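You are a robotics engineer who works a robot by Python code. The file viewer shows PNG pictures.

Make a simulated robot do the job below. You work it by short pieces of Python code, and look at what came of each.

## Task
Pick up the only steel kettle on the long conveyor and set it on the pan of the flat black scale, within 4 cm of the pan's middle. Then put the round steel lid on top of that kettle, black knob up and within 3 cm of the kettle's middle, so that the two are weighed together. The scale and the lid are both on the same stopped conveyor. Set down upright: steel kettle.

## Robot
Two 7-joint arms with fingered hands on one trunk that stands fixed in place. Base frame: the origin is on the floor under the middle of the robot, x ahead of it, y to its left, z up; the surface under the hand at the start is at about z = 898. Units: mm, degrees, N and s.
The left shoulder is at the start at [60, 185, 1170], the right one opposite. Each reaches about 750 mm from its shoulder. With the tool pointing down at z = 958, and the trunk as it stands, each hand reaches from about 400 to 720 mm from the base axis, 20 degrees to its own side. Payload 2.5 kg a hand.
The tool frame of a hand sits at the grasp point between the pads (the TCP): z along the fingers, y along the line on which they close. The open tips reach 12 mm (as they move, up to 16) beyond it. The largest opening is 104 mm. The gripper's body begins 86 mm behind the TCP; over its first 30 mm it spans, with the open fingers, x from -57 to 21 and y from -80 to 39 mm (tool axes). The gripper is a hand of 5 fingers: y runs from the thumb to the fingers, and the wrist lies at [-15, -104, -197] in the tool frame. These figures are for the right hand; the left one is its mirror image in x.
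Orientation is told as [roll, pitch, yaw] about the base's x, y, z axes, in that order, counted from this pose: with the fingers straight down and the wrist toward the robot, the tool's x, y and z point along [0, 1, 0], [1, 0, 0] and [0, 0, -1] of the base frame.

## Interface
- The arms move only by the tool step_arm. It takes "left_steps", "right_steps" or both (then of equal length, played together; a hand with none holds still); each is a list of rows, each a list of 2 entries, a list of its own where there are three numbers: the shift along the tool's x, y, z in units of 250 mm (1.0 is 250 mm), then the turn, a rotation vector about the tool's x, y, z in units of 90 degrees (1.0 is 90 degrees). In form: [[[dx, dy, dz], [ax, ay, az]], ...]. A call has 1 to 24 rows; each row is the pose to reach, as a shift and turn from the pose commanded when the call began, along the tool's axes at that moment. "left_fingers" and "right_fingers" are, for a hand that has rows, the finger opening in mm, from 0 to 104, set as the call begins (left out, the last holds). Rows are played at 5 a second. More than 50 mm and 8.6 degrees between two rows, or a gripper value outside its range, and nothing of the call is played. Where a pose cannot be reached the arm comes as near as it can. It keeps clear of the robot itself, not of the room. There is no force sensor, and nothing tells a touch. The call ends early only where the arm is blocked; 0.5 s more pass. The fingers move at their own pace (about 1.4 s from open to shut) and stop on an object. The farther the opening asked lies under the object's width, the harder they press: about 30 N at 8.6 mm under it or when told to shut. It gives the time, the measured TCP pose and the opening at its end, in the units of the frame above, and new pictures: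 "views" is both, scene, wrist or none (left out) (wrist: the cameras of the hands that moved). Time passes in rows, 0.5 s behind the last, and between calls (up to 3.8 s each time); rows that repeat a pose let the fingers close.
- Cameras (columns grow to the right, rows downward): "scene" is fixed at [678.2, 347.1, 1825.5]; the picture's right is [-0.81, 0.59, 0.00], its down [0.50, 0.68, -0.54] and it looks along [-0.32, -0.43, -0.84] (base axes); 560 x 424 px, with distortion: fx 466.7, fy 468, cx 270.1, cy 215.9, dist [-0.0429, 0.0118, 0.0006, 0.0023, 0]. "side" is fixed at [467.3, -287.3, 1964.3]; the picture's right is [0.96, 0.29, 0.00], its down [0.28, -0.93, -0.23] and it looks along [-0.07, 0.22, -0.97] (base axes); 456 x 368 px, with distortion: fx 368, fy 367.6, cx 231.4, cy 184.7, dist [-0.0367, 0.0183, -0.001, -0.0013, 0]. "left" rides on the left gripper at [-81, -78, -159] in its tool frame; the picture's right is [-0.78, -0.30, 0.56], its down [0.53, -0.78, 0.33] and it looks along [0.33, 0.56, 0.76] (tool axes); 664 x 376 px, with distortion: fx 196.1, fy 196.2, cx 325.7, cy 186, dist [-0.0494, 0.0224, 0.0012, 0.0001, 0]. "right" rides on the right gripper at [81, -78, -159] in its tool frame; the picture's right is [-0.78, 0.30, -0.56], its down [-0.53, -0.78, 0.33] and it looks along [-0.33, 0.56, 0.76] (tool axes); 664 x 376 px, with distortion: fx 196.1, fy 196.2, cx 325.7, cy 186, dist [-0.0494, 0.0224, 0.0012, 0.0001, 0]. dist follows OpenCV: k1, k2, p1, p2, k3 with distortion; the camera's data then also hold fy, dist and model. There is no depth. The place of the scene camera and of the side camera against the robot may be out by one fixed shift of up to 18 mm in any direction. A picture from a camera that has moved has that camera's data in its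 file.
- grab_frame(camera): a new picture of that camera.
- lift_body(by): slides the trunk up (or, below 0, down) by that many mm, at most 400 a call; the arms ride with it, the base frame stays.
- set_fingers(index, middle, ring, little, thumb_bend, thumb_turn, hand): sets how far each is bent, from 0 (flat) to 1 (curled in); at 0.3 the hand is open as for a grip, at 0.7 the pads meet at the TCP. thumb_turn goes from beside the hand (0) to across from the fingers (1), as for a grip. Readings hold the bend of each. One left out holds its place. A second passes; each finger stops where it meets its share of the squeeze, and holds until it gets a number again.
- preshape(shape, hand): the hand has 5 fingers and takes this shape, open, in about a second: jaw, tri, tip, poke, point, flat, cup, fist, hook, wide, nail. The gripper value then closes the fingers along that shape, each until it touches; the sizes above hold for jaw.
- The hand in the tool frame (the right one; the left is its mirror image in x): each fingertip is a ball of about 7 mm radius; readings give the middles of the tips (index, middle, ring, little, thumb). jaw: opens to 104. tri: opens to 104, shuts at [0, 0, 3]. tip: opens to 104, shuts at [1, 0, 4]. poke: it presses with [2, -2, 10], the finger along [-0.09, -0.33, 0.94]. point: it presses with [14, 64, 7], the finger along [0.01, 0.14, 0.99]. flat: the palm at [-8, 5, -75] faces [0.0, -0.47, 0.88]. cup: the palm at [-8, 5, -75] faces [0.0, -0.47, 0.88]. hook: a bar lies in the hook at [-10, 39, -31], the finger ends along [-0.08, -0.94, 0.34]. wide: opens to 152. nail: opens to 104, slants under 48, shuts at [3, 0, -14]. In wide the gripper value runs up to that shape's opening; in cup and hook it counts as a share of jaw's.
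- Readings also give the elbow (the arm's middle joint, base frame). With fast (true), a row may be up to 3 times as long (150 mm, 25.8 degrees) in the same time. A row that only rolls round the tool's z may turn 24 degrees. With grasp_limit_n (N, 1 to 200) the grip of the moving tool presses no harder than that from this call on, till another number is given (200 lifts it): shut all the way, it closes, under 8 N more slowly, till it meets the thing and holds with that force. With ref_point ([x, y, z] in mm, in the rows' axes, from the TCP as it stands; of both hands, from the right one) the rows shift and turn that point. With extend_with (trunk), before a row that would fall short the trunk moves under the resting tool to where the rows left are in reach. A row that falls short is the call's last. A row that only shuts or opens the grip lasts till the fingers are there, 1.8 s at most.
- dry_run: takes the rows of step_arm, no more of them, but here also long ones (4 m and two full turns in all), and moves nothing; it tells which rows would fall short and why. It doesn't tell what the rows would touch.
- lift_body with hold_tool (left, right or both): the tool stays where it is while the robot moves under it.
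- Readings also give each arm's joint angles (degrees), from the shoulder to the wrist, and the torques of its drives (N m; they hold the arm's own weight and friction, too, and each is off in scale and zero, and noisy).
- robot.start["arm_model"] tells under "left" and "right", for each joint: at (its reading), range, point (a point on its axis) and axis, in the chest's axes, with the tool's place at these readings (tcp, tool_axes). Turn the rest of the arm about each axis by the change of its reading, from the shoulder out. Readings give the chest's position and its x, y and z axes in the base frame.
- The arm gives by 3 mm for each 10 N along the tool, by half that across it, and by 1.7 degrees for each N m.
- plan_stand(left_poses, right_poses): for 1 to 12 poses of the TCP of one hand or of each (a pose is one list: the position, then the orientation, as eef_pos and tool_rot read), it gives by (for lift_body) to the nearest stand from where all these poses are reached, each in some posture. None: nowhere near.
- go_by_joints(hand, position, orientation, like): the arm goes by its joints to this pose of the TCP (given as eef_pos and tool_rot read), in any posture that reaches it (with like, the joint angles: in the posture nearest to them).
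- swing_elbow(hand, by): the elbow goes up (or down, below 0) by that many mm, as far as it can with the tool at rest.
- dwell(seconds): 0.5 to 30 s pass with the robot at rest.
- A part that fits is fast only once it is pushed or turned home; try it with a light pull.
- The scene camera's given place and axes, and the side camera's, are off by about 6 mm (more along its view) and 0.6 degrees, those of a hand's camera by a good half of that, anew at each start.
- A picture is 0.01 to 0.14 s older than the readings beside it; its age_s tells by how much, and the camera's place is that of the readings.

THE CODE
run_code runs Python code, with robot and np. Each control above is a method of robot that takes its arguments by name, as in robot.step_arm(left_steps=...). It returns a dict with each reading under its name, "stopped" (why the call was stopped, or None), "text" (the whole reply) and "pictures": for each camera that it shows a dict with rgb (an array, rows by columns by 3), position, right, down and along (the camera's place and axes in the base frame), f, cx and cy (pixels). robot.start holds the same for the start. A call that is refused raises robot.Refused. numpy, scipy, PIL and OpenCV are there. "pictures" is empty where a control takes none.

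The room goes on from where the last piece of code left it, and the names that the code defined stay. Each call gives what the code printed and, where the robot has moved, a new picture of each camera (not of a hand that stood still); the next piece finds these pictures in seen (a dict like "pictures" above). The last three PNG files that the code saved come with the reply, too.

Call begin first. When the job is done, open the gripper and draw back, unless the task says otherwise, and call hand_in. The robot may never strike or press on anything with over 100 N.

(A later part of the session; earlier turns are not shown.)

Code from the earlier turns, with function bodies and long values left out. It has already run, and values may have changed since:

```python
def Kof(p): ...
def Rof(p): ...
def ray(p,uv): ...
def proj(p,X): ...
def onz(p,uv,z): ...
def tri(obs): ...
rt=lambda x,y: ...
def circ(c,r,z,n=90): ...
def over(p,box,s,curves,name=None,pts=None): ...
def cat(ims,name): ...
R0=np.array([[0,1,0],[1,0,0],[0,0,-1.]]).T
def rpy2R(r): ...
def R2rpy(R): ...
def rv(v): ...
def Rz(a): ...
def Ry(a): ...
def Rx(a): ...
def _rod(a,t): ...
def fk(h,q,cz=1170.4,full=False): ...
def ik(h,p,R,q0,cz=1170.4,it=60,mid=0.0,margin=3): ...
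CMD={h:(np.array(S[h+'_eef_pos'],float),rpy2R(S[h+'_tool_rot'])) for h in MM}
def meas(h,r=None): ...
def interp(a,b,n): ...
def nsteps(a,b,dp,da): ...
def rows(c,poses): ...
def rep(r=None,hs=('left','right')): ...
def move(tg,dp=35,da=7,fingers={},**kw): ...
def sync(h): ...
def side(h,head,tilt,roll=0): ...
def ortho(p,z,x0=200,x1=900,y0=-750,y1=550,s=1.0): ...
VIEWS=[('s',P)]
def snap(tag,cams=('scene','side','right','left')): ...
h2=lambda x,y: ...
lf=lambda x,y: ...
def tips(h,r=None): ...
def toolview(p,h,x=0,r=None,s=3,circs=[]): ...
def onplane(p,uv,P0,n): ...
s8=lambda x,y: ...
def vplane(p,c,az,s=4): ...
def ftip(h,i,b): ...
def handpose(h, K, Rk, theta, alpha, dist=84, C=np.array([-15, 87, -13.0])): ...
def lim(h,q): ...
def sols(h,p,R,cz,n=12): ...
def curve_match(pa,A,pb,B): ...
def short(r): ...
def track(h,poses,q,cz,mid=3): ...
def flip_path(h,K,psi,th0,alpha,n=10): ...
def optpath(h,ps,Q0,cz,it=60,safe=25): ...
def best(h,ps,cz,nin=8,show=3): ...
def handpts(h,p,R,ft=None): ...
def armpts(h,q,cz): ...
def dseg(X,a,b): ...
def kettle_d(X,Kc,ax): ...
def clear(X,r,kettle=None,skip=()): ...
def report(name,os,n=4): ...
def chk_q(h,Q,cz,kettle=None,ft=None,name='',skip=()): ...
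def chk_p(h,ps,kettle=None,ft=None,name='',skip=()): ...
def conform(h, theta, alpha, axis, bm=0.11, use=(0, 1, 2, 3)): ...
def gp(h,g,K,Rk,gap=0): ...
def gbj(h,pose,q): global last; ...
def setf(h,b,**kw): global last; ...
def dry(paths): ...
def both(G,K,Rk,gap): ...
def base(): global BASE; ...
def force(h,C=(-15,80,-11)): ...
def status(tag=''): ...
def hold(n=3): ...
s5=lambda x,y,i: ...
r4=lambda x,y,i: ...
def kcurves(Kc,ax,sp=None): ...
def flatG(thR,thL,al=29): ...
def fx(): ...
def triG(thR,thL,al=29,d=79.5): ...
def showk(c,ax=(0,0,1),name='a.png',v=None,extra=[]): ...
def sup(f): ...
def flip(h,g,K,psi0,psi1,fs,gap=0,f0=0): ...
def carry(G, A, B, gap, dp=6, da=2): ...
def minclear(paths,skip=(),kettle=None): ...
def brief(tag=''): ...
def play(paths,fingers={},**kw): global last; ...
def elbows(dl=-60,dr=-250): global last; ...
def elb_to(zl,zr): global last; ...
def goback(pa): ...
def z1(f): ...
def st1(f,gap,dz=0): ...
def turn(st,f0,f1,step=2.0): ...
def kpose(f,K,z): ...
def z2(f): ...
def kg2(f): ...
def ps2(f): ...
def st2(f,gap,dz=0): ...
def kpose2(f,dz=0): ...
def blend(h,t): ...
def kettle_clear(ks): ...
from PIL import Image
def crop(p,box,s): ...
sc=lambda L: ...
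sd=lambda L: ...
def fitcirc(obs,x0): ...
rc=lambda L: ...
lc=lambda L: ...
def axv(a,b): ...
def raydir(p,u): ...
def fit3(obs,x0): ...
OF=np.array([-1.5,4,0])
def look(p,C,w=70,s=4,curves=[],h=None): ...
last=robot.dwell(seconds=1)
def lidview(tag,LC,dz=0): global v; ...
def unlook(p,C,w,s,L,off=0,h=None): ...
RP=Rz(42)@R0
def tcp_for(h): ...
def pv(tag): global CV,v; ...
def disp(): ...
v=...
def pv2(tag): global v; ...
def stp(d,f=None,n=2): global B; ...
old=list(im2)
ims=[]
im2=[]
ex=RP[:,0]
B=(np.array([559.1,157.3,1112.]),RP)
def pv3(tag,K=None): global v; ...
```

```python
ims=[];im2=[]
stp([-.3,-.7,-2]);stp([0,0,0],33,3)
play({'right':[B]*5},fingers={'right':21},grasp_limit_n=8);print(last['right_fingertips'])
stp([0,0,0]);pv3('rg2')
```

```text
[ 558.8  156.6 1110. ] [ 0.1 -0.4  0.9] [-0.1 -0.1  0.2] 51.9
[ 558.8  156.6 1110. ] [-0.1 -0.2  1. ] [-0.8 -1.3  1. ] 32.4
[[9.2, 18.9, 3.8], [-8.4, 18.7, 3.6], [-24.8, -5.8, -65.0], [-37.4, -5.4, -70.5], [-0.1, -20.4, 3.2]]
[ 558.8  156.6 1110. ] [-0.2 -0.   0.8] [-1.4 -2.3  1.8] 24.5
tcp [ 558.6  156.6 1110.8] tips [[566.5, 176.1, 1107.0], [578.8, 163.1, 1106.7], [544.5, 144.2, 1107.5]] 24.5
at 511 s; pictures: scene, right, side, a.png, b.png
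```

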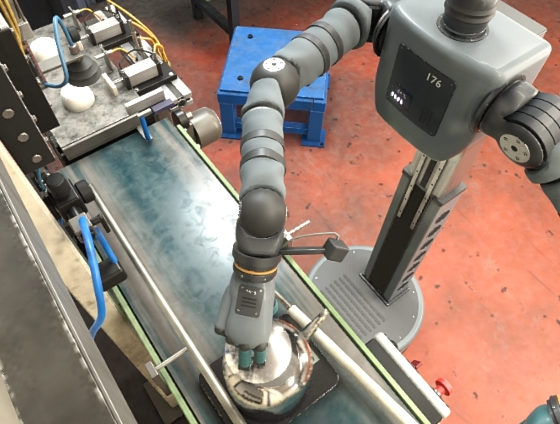

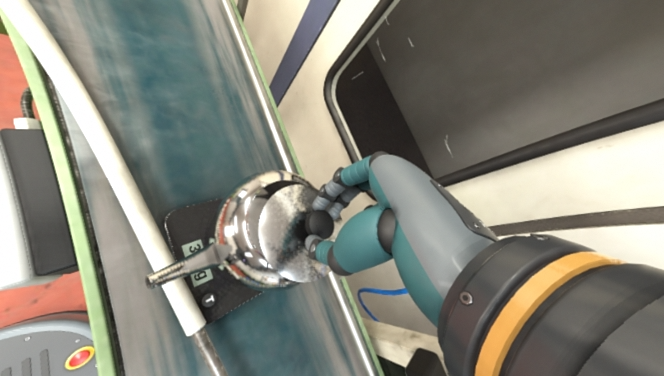

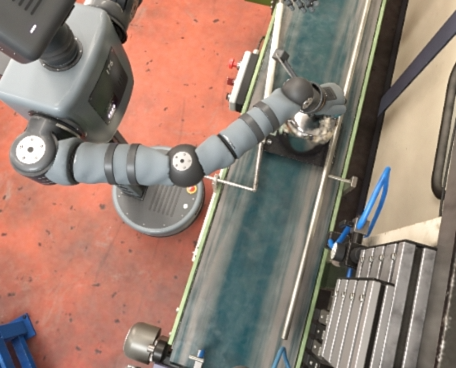

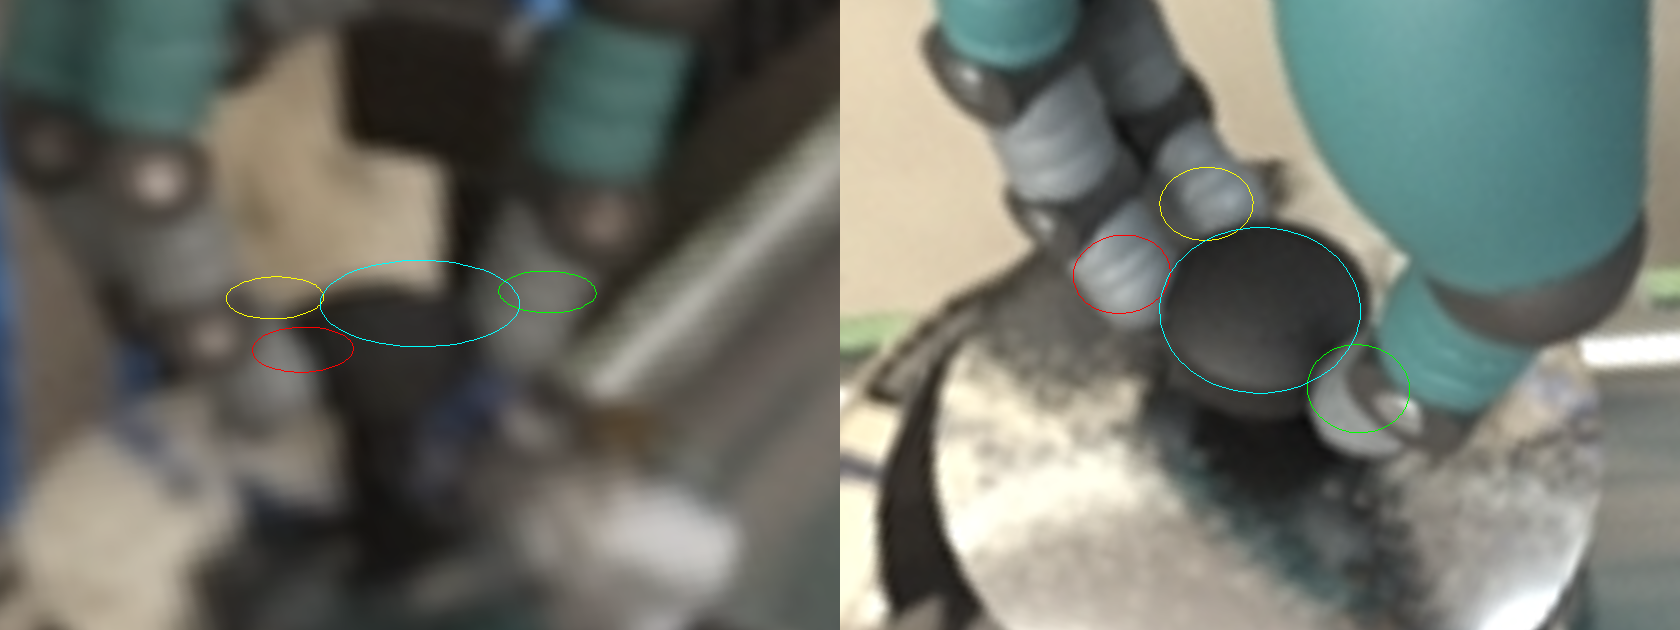

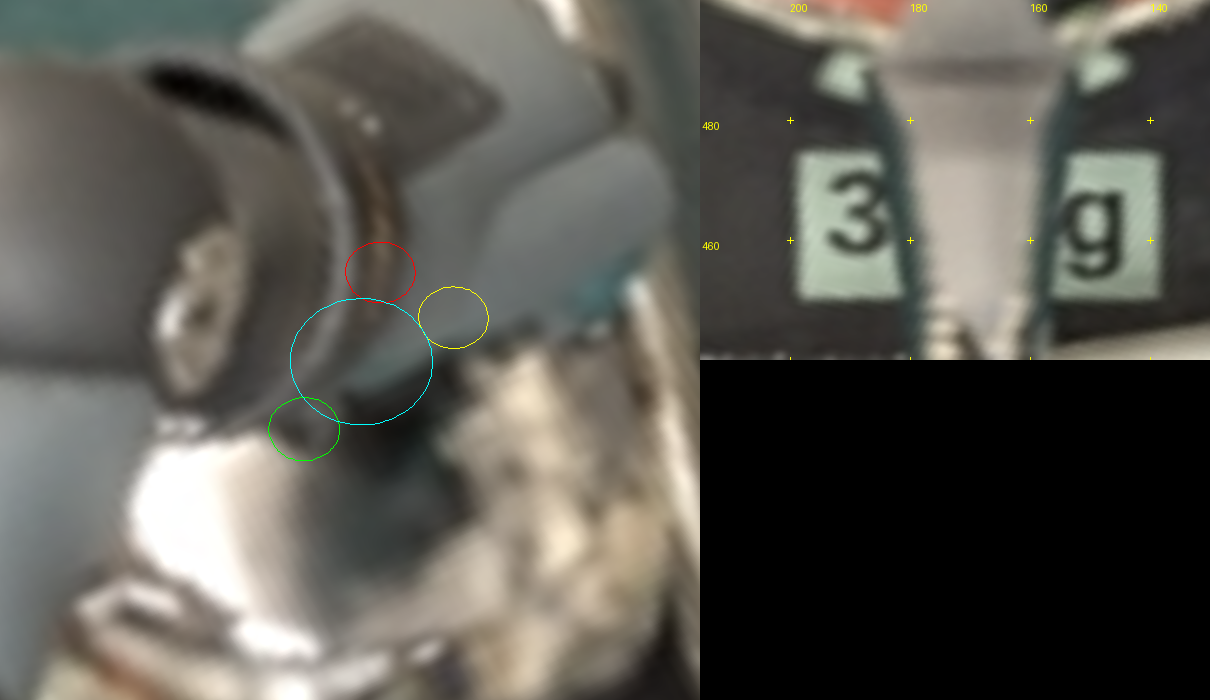

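```python
ims=[];im2=[]
stp([0,0,5]);stp([0,0,4])
B=(np.array([551.7,171.7,1116.]),RP);play({'right':interp(CMD['right'],B,4)+[B]});brief();base()
LO=np.array([0,-.5,32.]);pv2('c1')
```

```text
[ 558.8  156.6 1115. ] [-0.2  0.3  0.8] [-1.5 -2.3  2.6] 24.2
[ 558.8  156.6 1119. ] [0.1 1.1 0.5] [-0.7 -1.5  1.9] 24.2
 l e=[ 0.9  0.6 -3.2] q=[-14.  60.  40.  95.  94. -73.  72.] m=42 r e=[-0.6 -0.4  0.7] q=[ 94. -11. -89.  45.  82. -57.  17.] m=12 513.8 1287.3
tcp [ 551.1  171.3 1116.7] lid [ 550.8  170.9 1084.7] 24.2
at 514 s; pictures: scene, right, side, a.png, b.png
```

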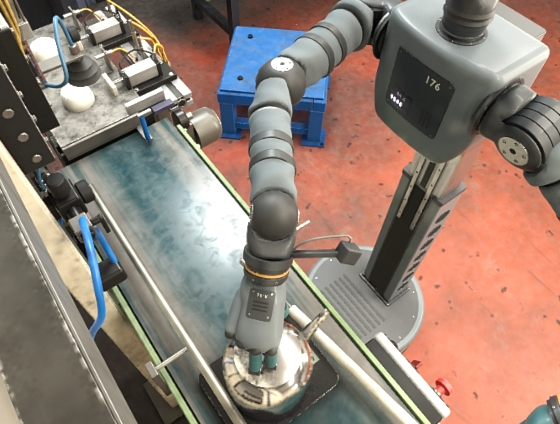

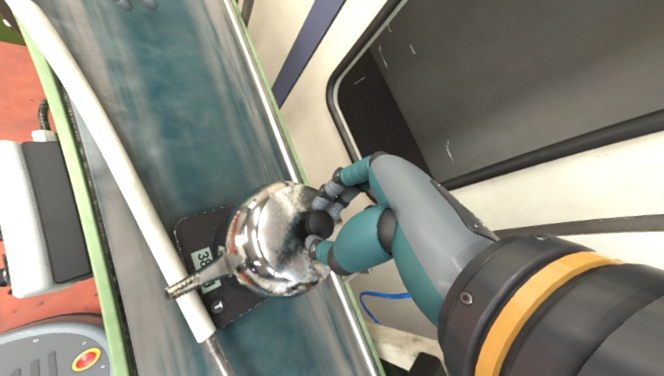

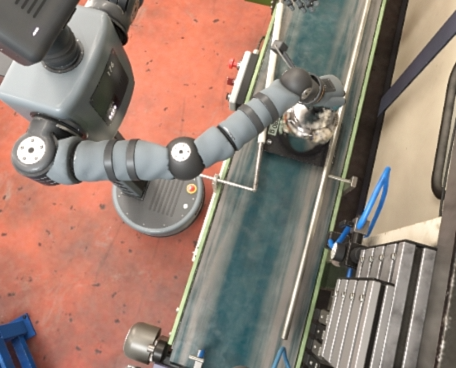

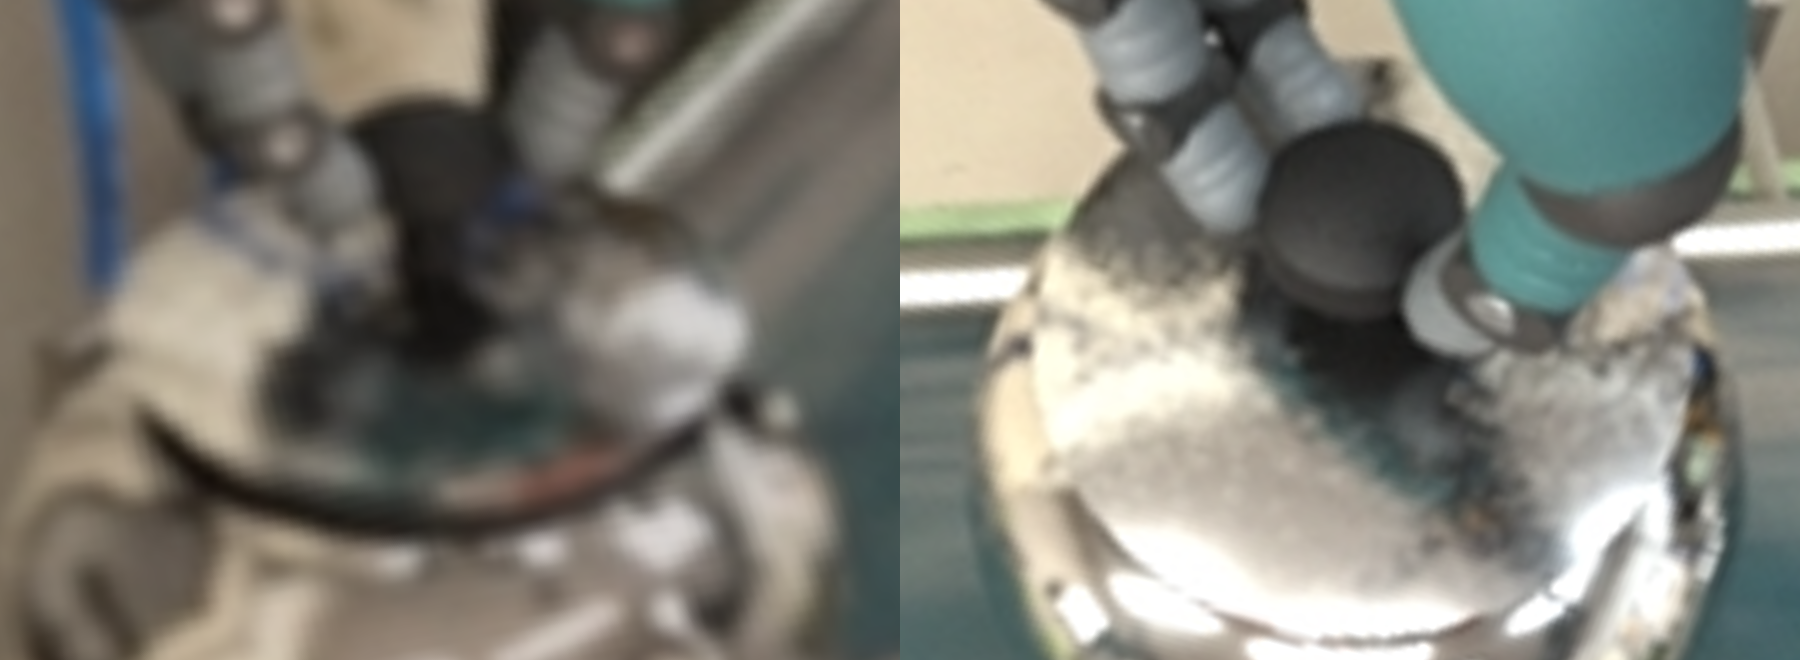

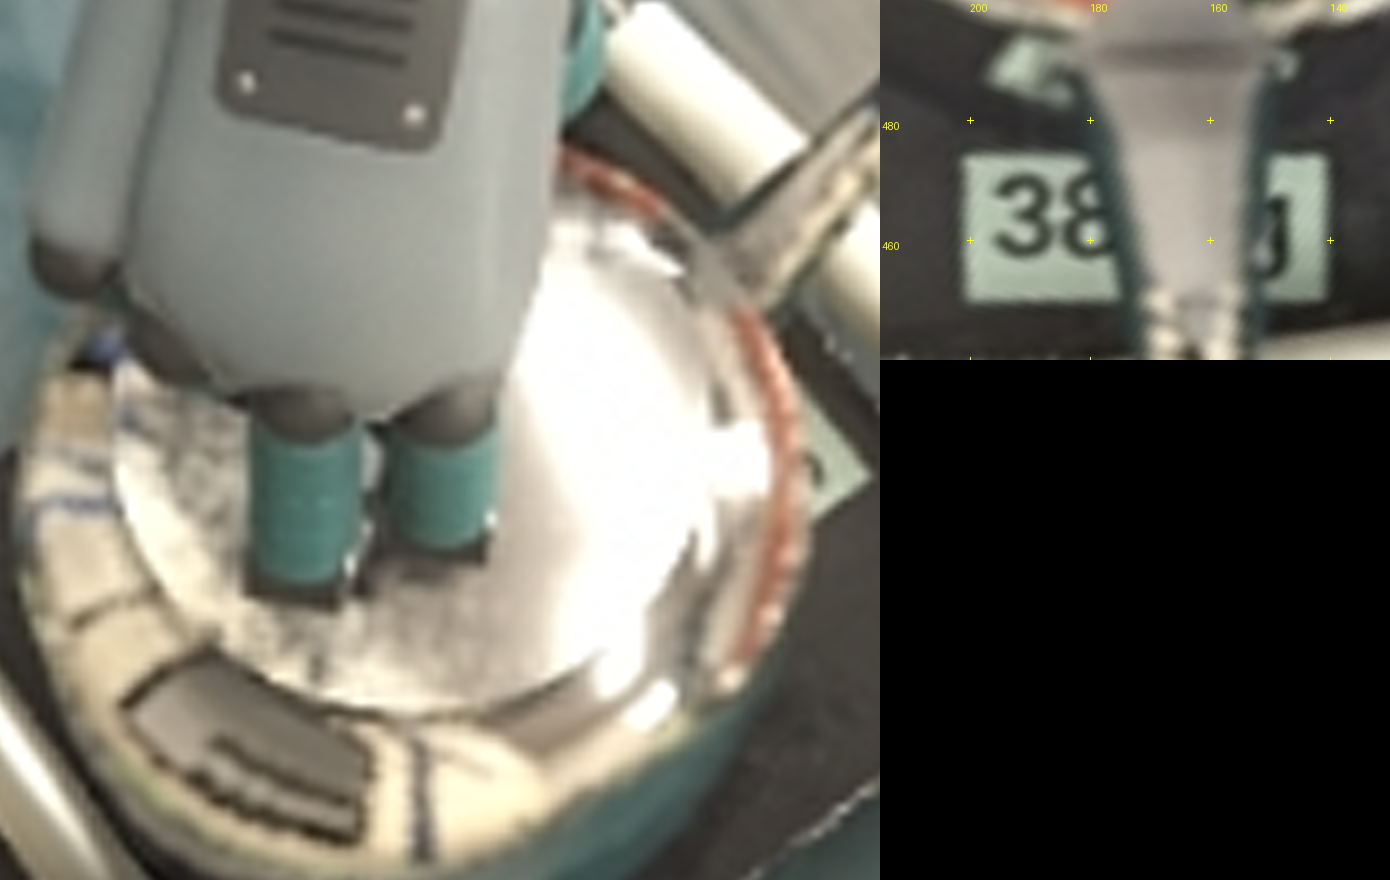

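```python
ims=[];im2=[]
stp([0,0,-2]);base()
for i in range(7):
    stp([0,0,-2])
    if force('right',(0,0,0))[2]<-2.0:break
cat(ims[-5:],'c.png');pv2('c2')
```

```text
[ 551.7  171.7 1114. ] [ 0.  -0.2  0.1] [ 0.9  0.7 -1.1] 24.2
[ 551.7  171.7 1112. ] [-0.1 -0.1  1.1] [0.2 1.4 0.4] 24.2
[ 551.7  171.7 1110. ] [ 0.  -0.7  0.2] [0.1 1.2 0.3] 24.3
[ 551.7  171.7 1108. ] [ 0.1 -0.3  0.5] [-0.9 -0.2 -2.5] 25.7
tcp [ 551.8  171.4 1108.5] lid [ 551.5  171.1 1076.5] 25.7
at 517 s; pictures: scene, right, side, c.png, a.png, b.png
```

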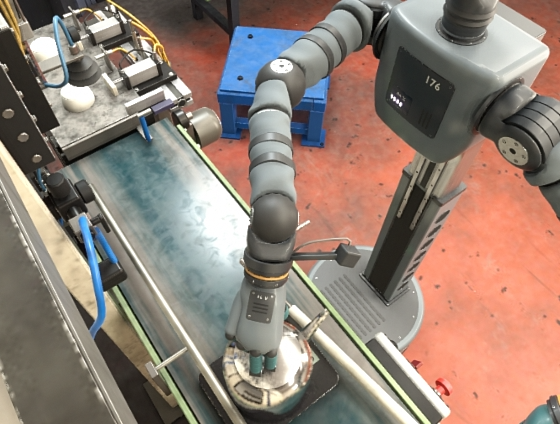

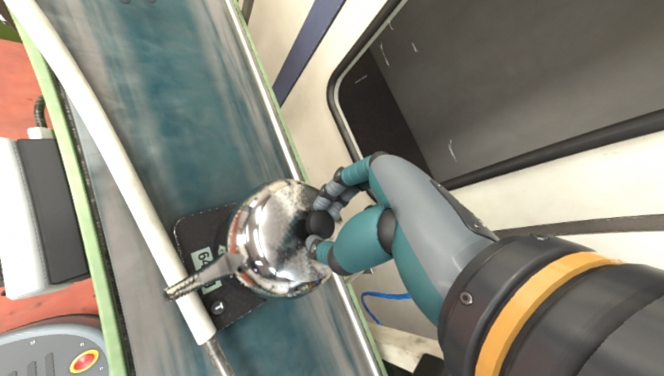

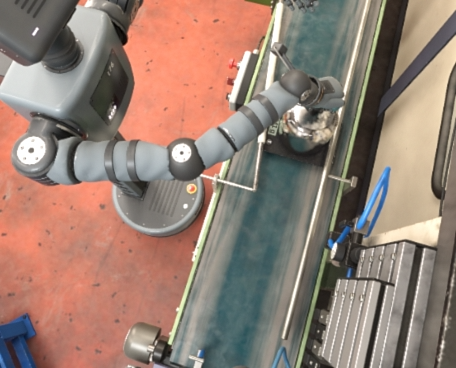

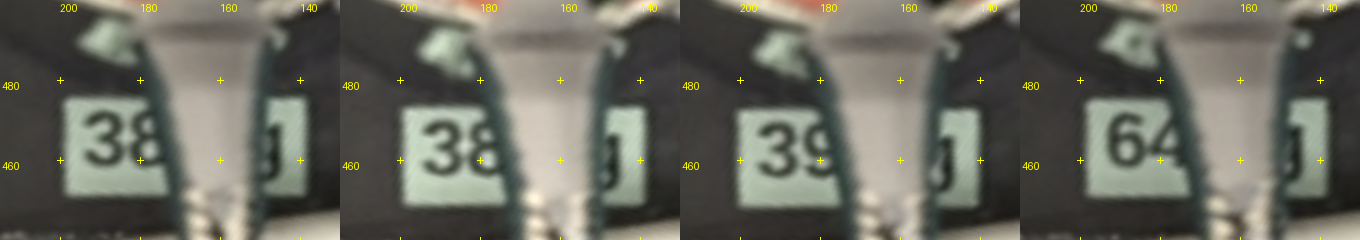

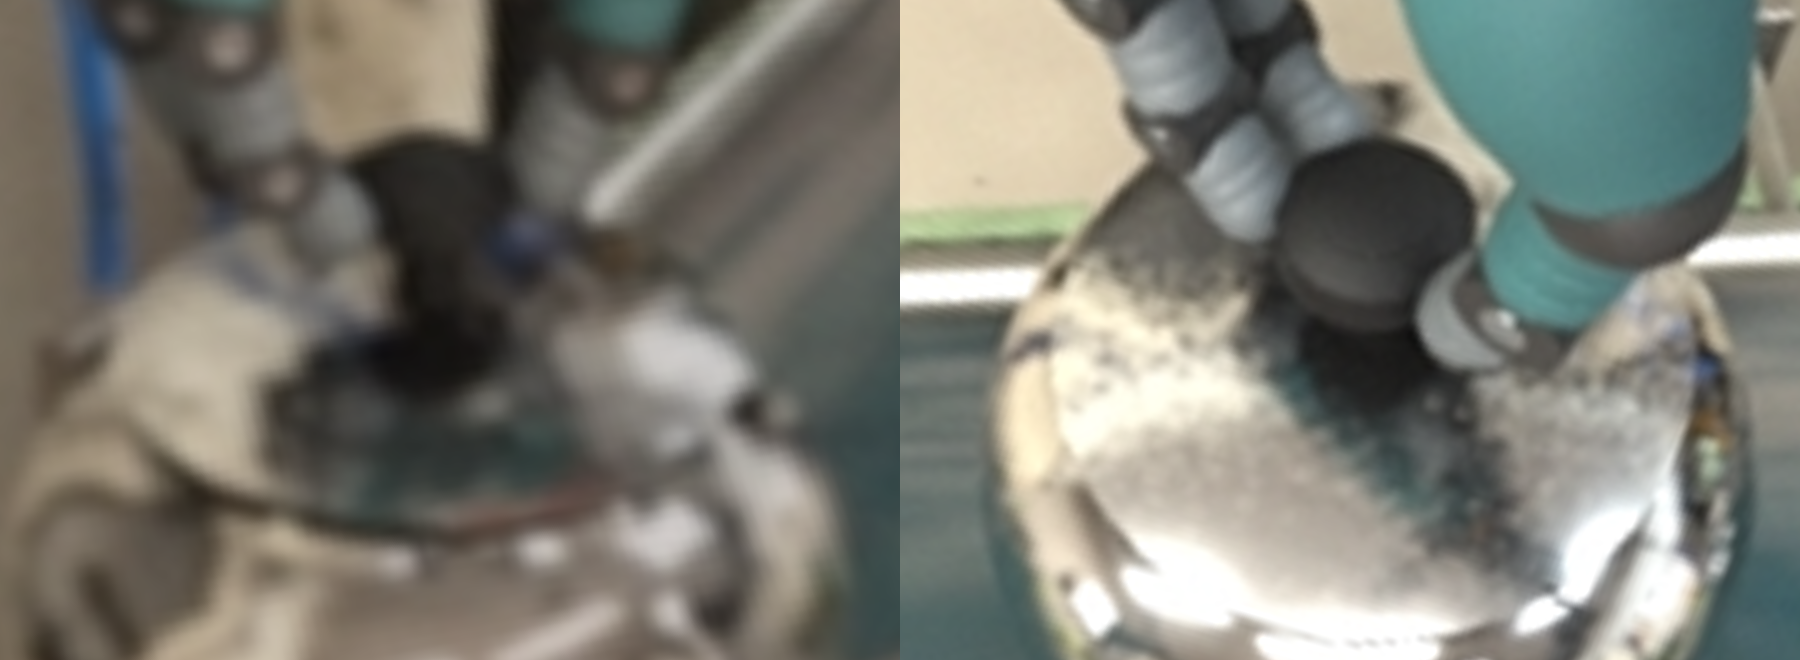

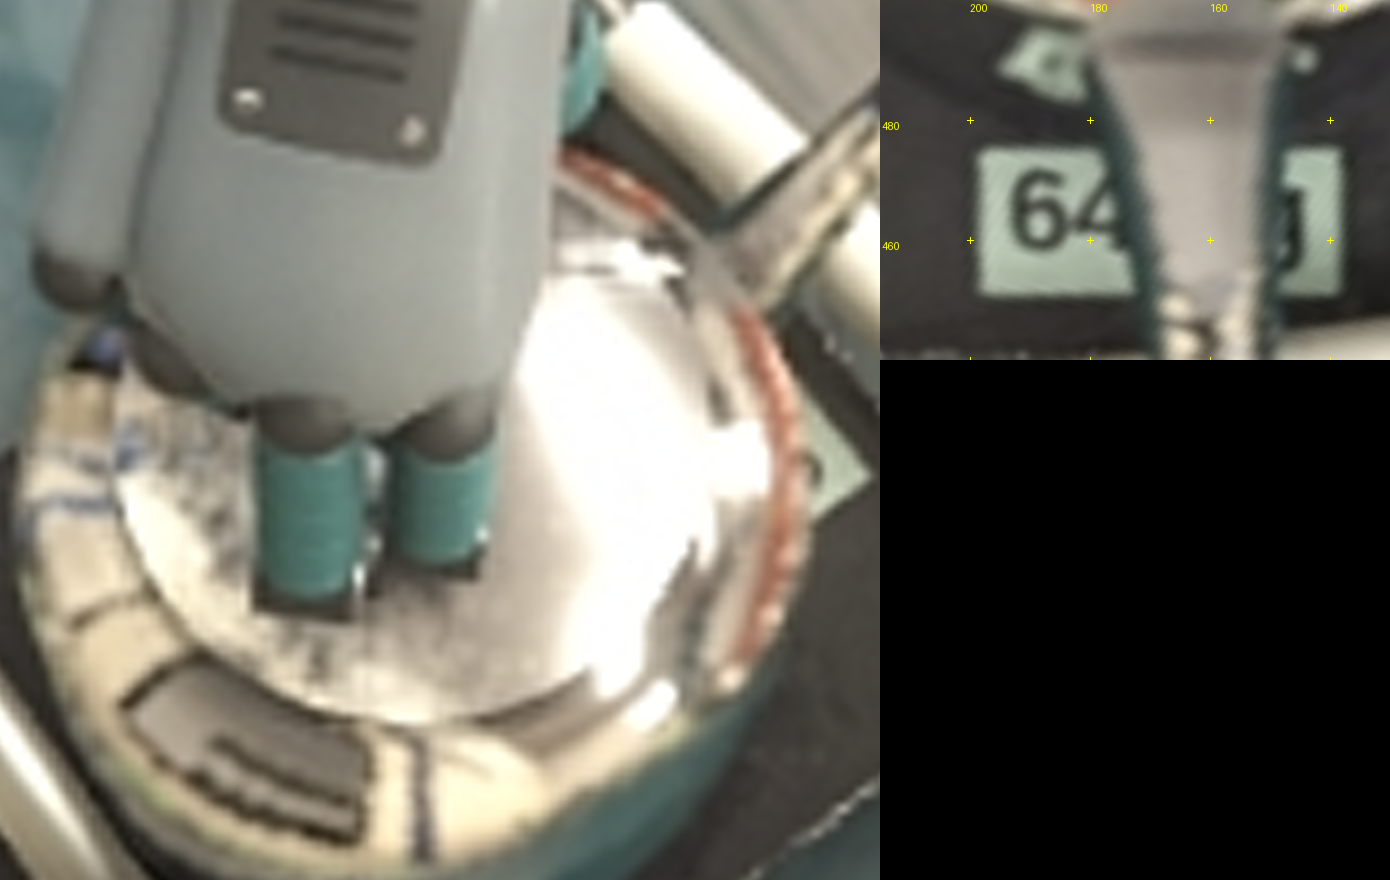

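```python
ims=[];im2=[]
stp([0,0,1.2]);stp([0,0,0],30,3);stp([0,0,0],48,3)
cat(ims+im2,'c.png');pv2('c3')
```

```text
[ 551.7  171.7 1109.2] [-0.1 -0.4 -0.5] [-2.2 -1.2  1.1] 25.8
[ 551.7  171.7 1109.2] [-0.3 -0.5 -0.3] [ 0.1  1.2 -0.2] 28.9
[ 551.7  171.7 1109.2] [-0.2 -0.4 -0.3] [-0.6 -0.1  0.7] 48.1
tcp [ 551.5  171.3 1108.9] lid [ 551.2  170.9 1076.9] 48.1
at 520 s; pictures: scene, right, side, a.png, b.png
```

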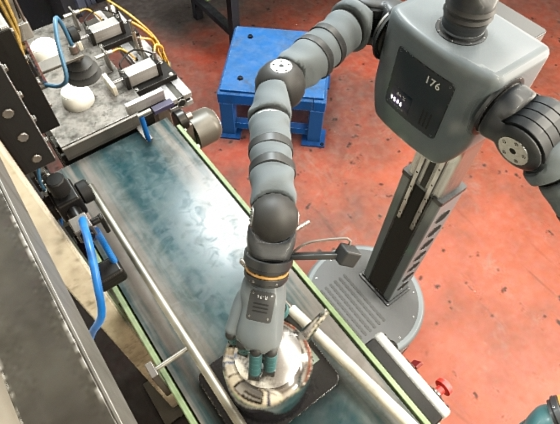

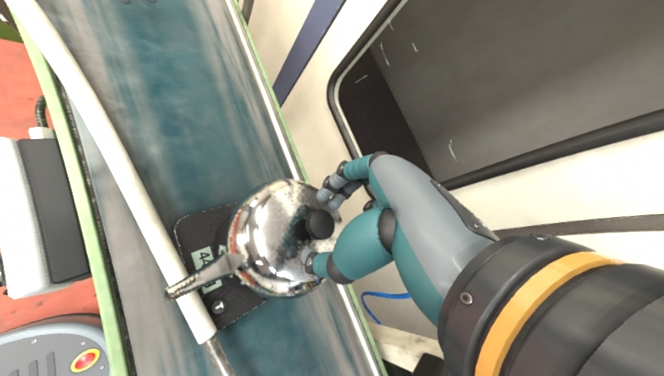

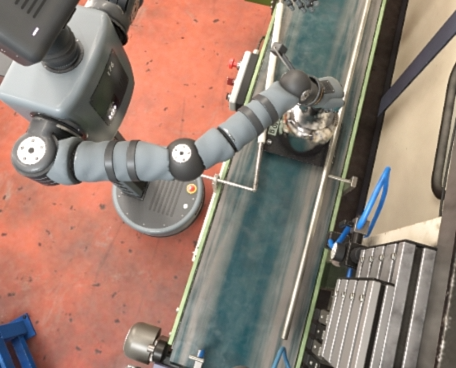

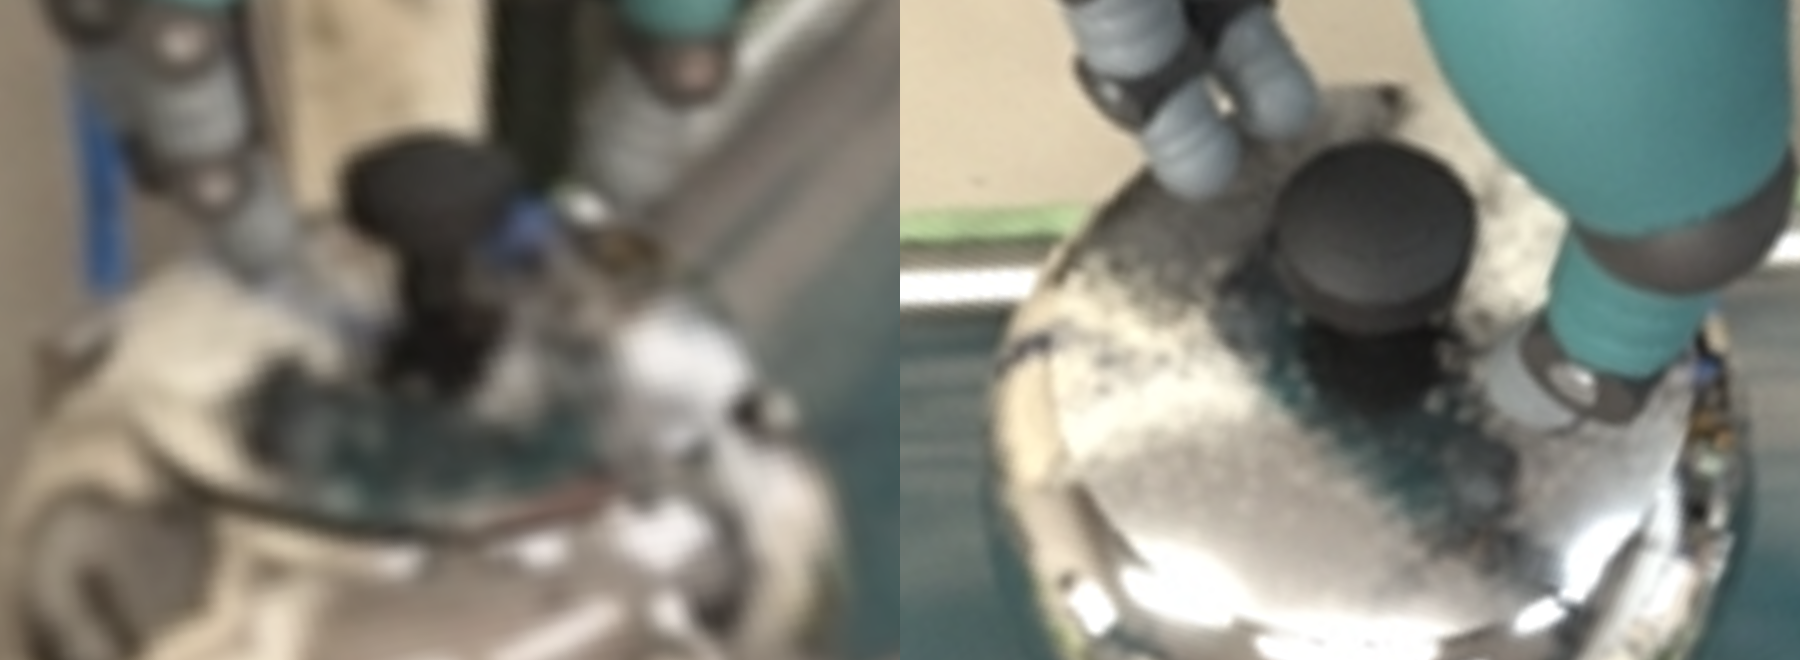

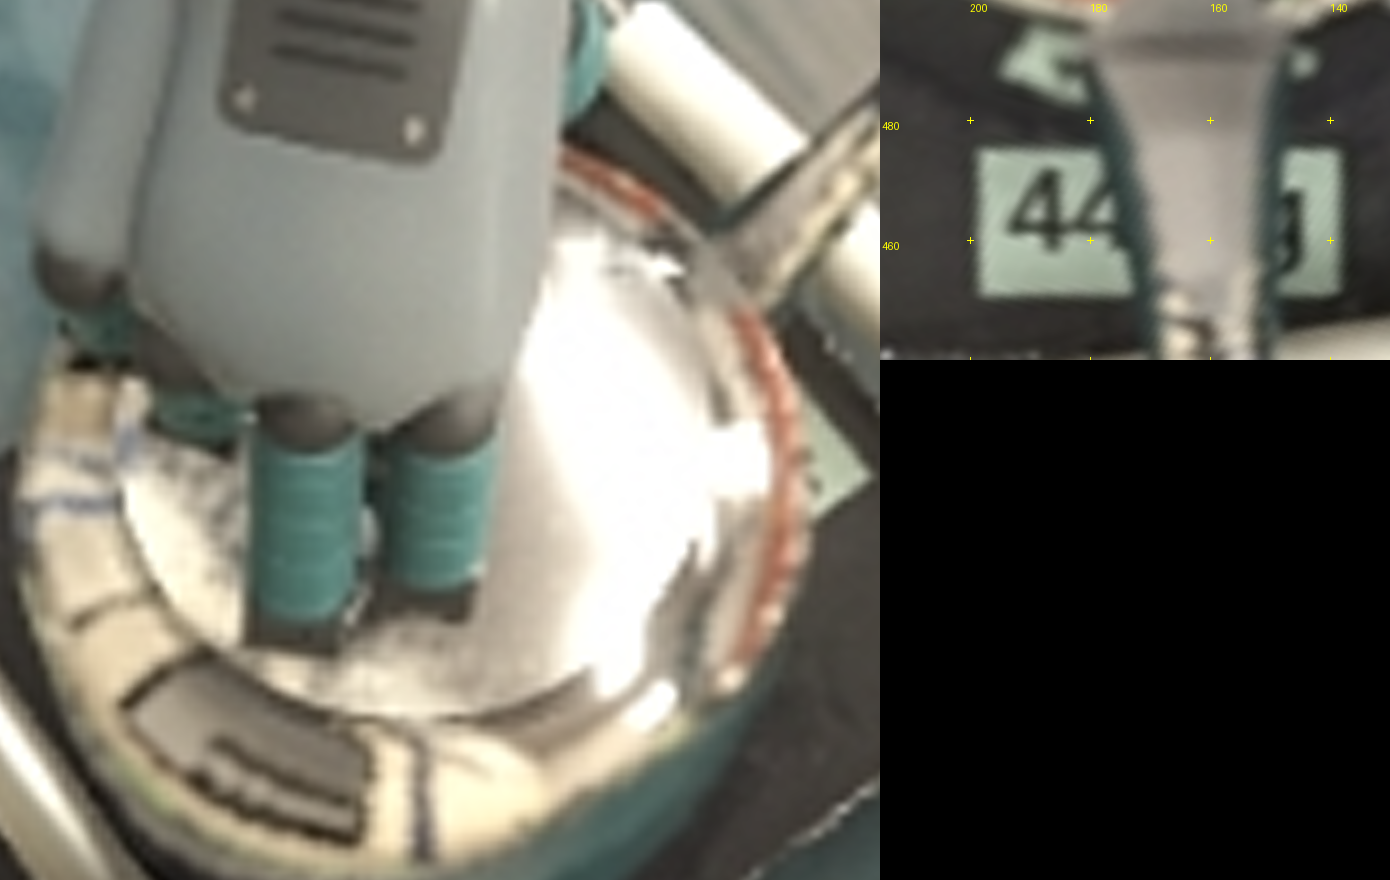

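```python
U0=(B[0]+[0,0,55],RP);U1=(np.array([470.,-120,1180]),Rz(10)@R0)
ps=interp(CMD['right'],U0,6)+interp(U0,U1,10)
KT=(np.array([553.,173,995]),np.array([0,0,1.]),np.array([475.,171,995]),np.array([425.5,169,1065]))
minclear({'right':ps},kettle=KT);r=dry({'right':ps})
if 'every row is in reach' in r['text']:
    play({'right':ps[:6]});play({'right':ps[6:]},fingers={'right':90},grasp_limit_n=200);brief('clear')
    last=robot.dwell(seconds=3)
    v=snap('fin');CV=np.array([553,173,1040.])
    cat([look(v['left'],CV,130,3.3),look(v['right'],CV,130,3.3)],'a.png')
    cat([crop(v['scene'],(195,290,345,424),6),crop(v['side'],(257,63,361,167),8)],'b.png')
```

```text
right [('kettle', 36), ('spout', 97), ('reg', 116), ('hoseA', 122)]
every row is in reach
right fingertips at the last pose, as now bent (base frame): [[499.0, -106.0, 1177.0], [502.0, -123.0, 1176.0], [468.0, -146.0, 1236.0], [468.0, -157.0, 1242.0], [438.0, -126.0, 1177.0]]
clear l e=[ 0.7  0.4 -3.3] q=[-14.  61.  40.  94.  94. -73.  71.] m=42 r e=[ 0.2 -0.7 -0.4] q=[108.  49. -91. 113.  75. -76.  57.] m=31 524.6 1284.8
at 528 s; pictures: scene, right, side, a.png, b.png
```

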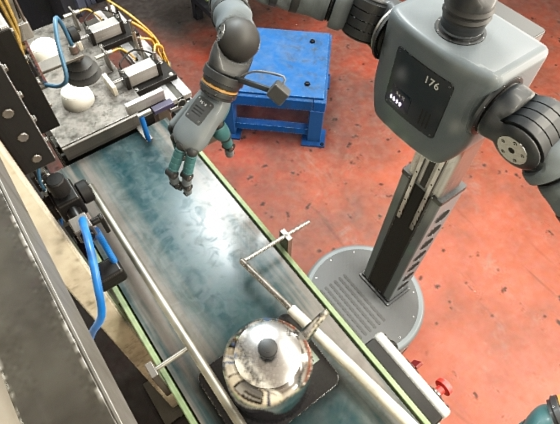

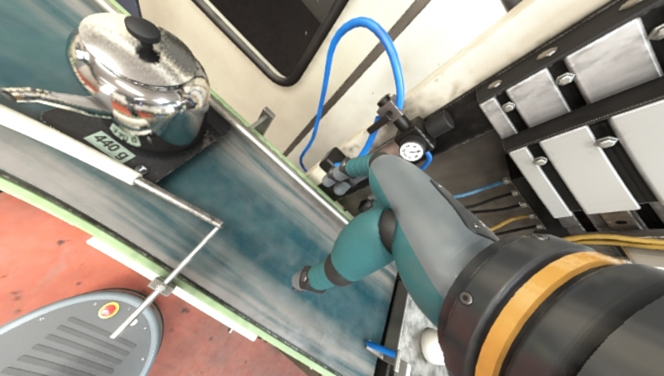

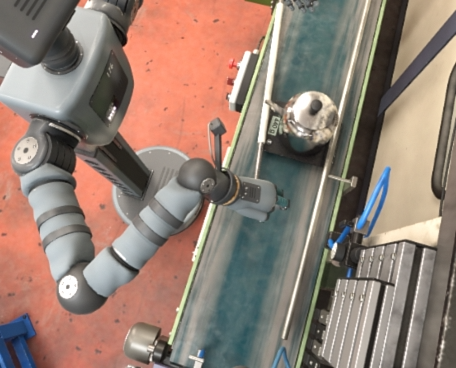

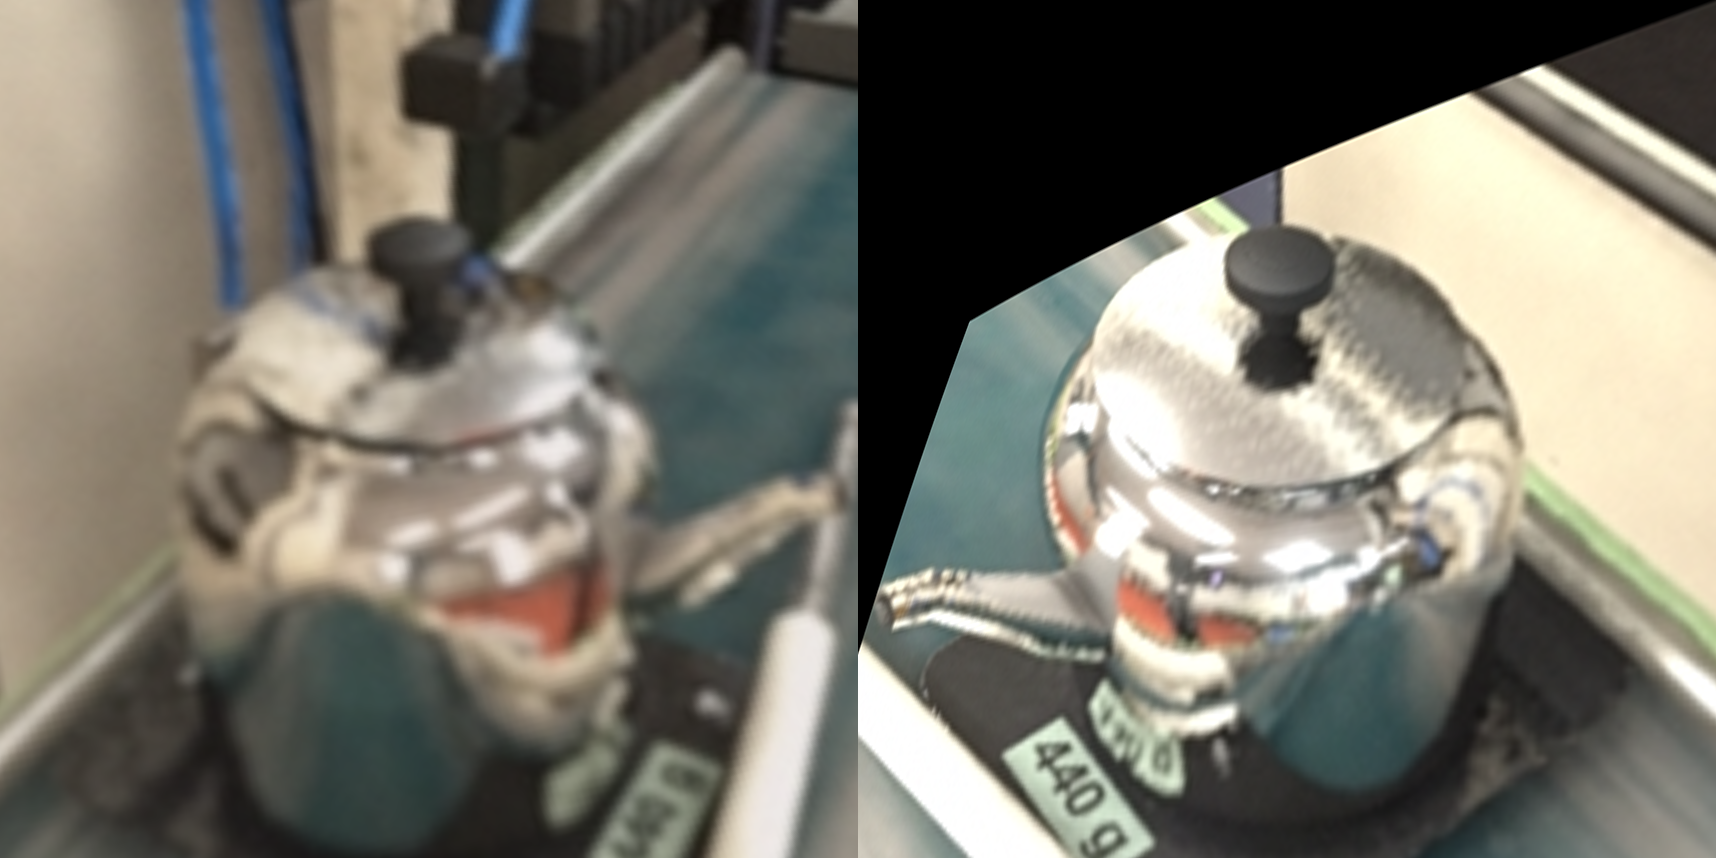

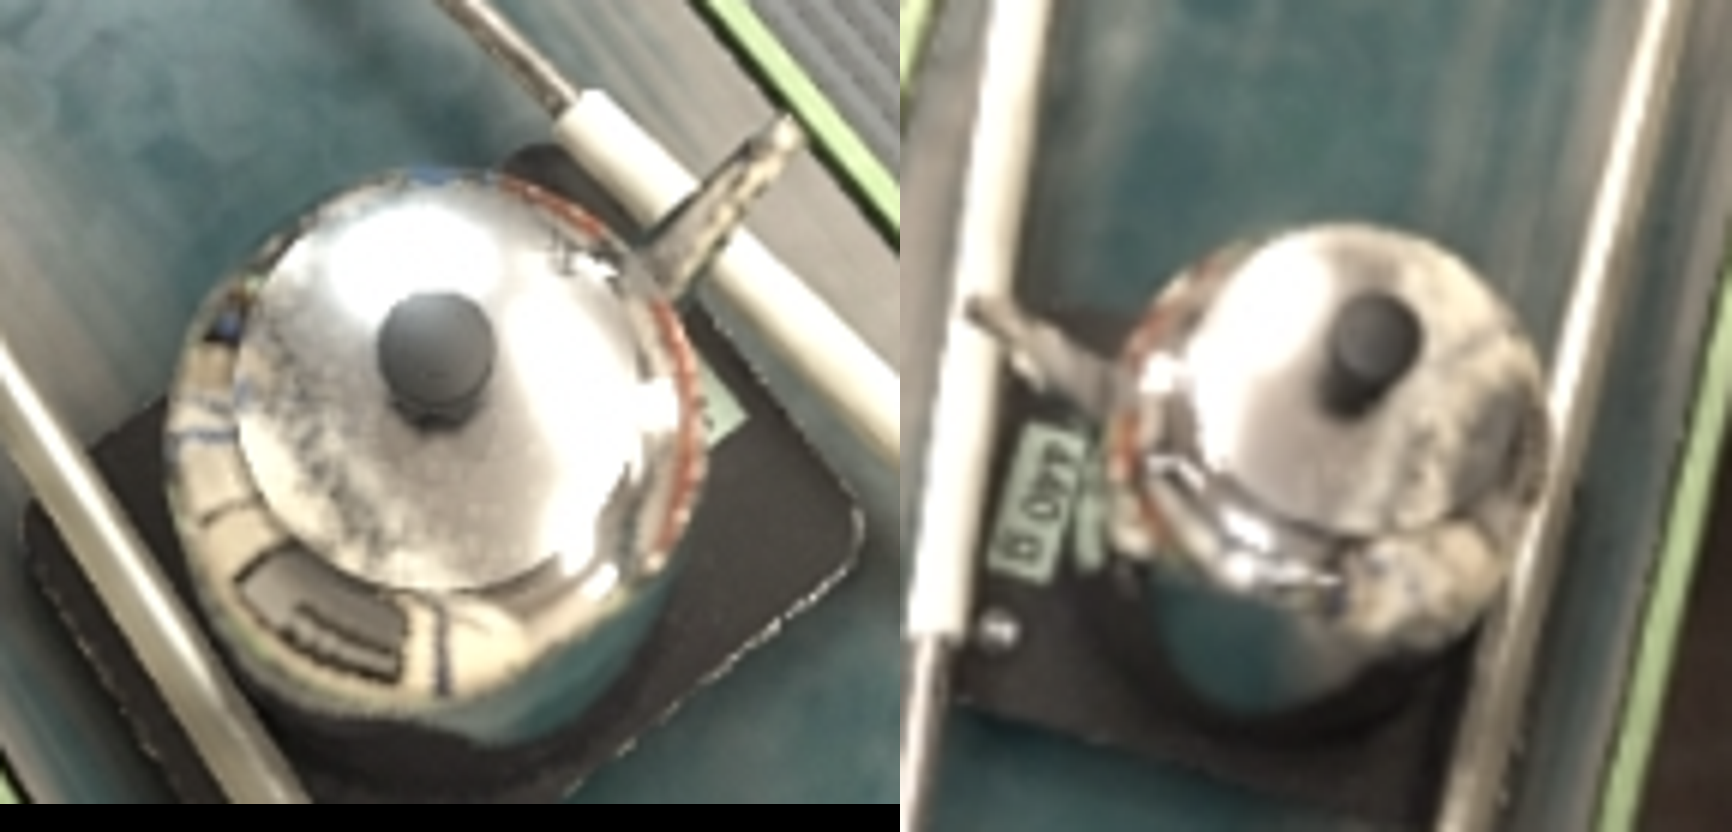

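```python
print('knob',tri([(v['scene'],sc([(437,346)])[0]),(v['side'],sd([(1377,336)])[0])]))
v1=v;last=robot.dwell(seconds=5);v=snap('fin2')
s0=VIEWS[0][1]
cat([Image.fromarray(s0['scene']['rgb']),Image.fromarray(v['scene']['rgb']),Image.fromarray(np.abs(s0['scene']['rgb'].astype(int)-v['scene']['rgb']).clip(0,255).astype(np.uint8))],'a.png')
cat([Image.fromarray(s0['side']['rgb']),Image.fromarray(v['side']['rgb']),Image.fromarray(np.abs(s0['side']['rgb'].astype(int)-v['side']['rgb']).clip(0,255).astype(np.uint8))],'b.png')
cat([look(v1['right'],CV,130,2.6),look(v['right'],CV,130,2.6)],'c.png')
print(last['right_finger_gap'],last['left_finger_gap'])
```

```text
knob (array([ 554.7,  170.5, 1111.7]), [array([ 0.3, -0.1]), array([0.1, 0.1])])
89.2 96.0
at 533 s; pictures: scene, side, a.png, b.png, c.png
```

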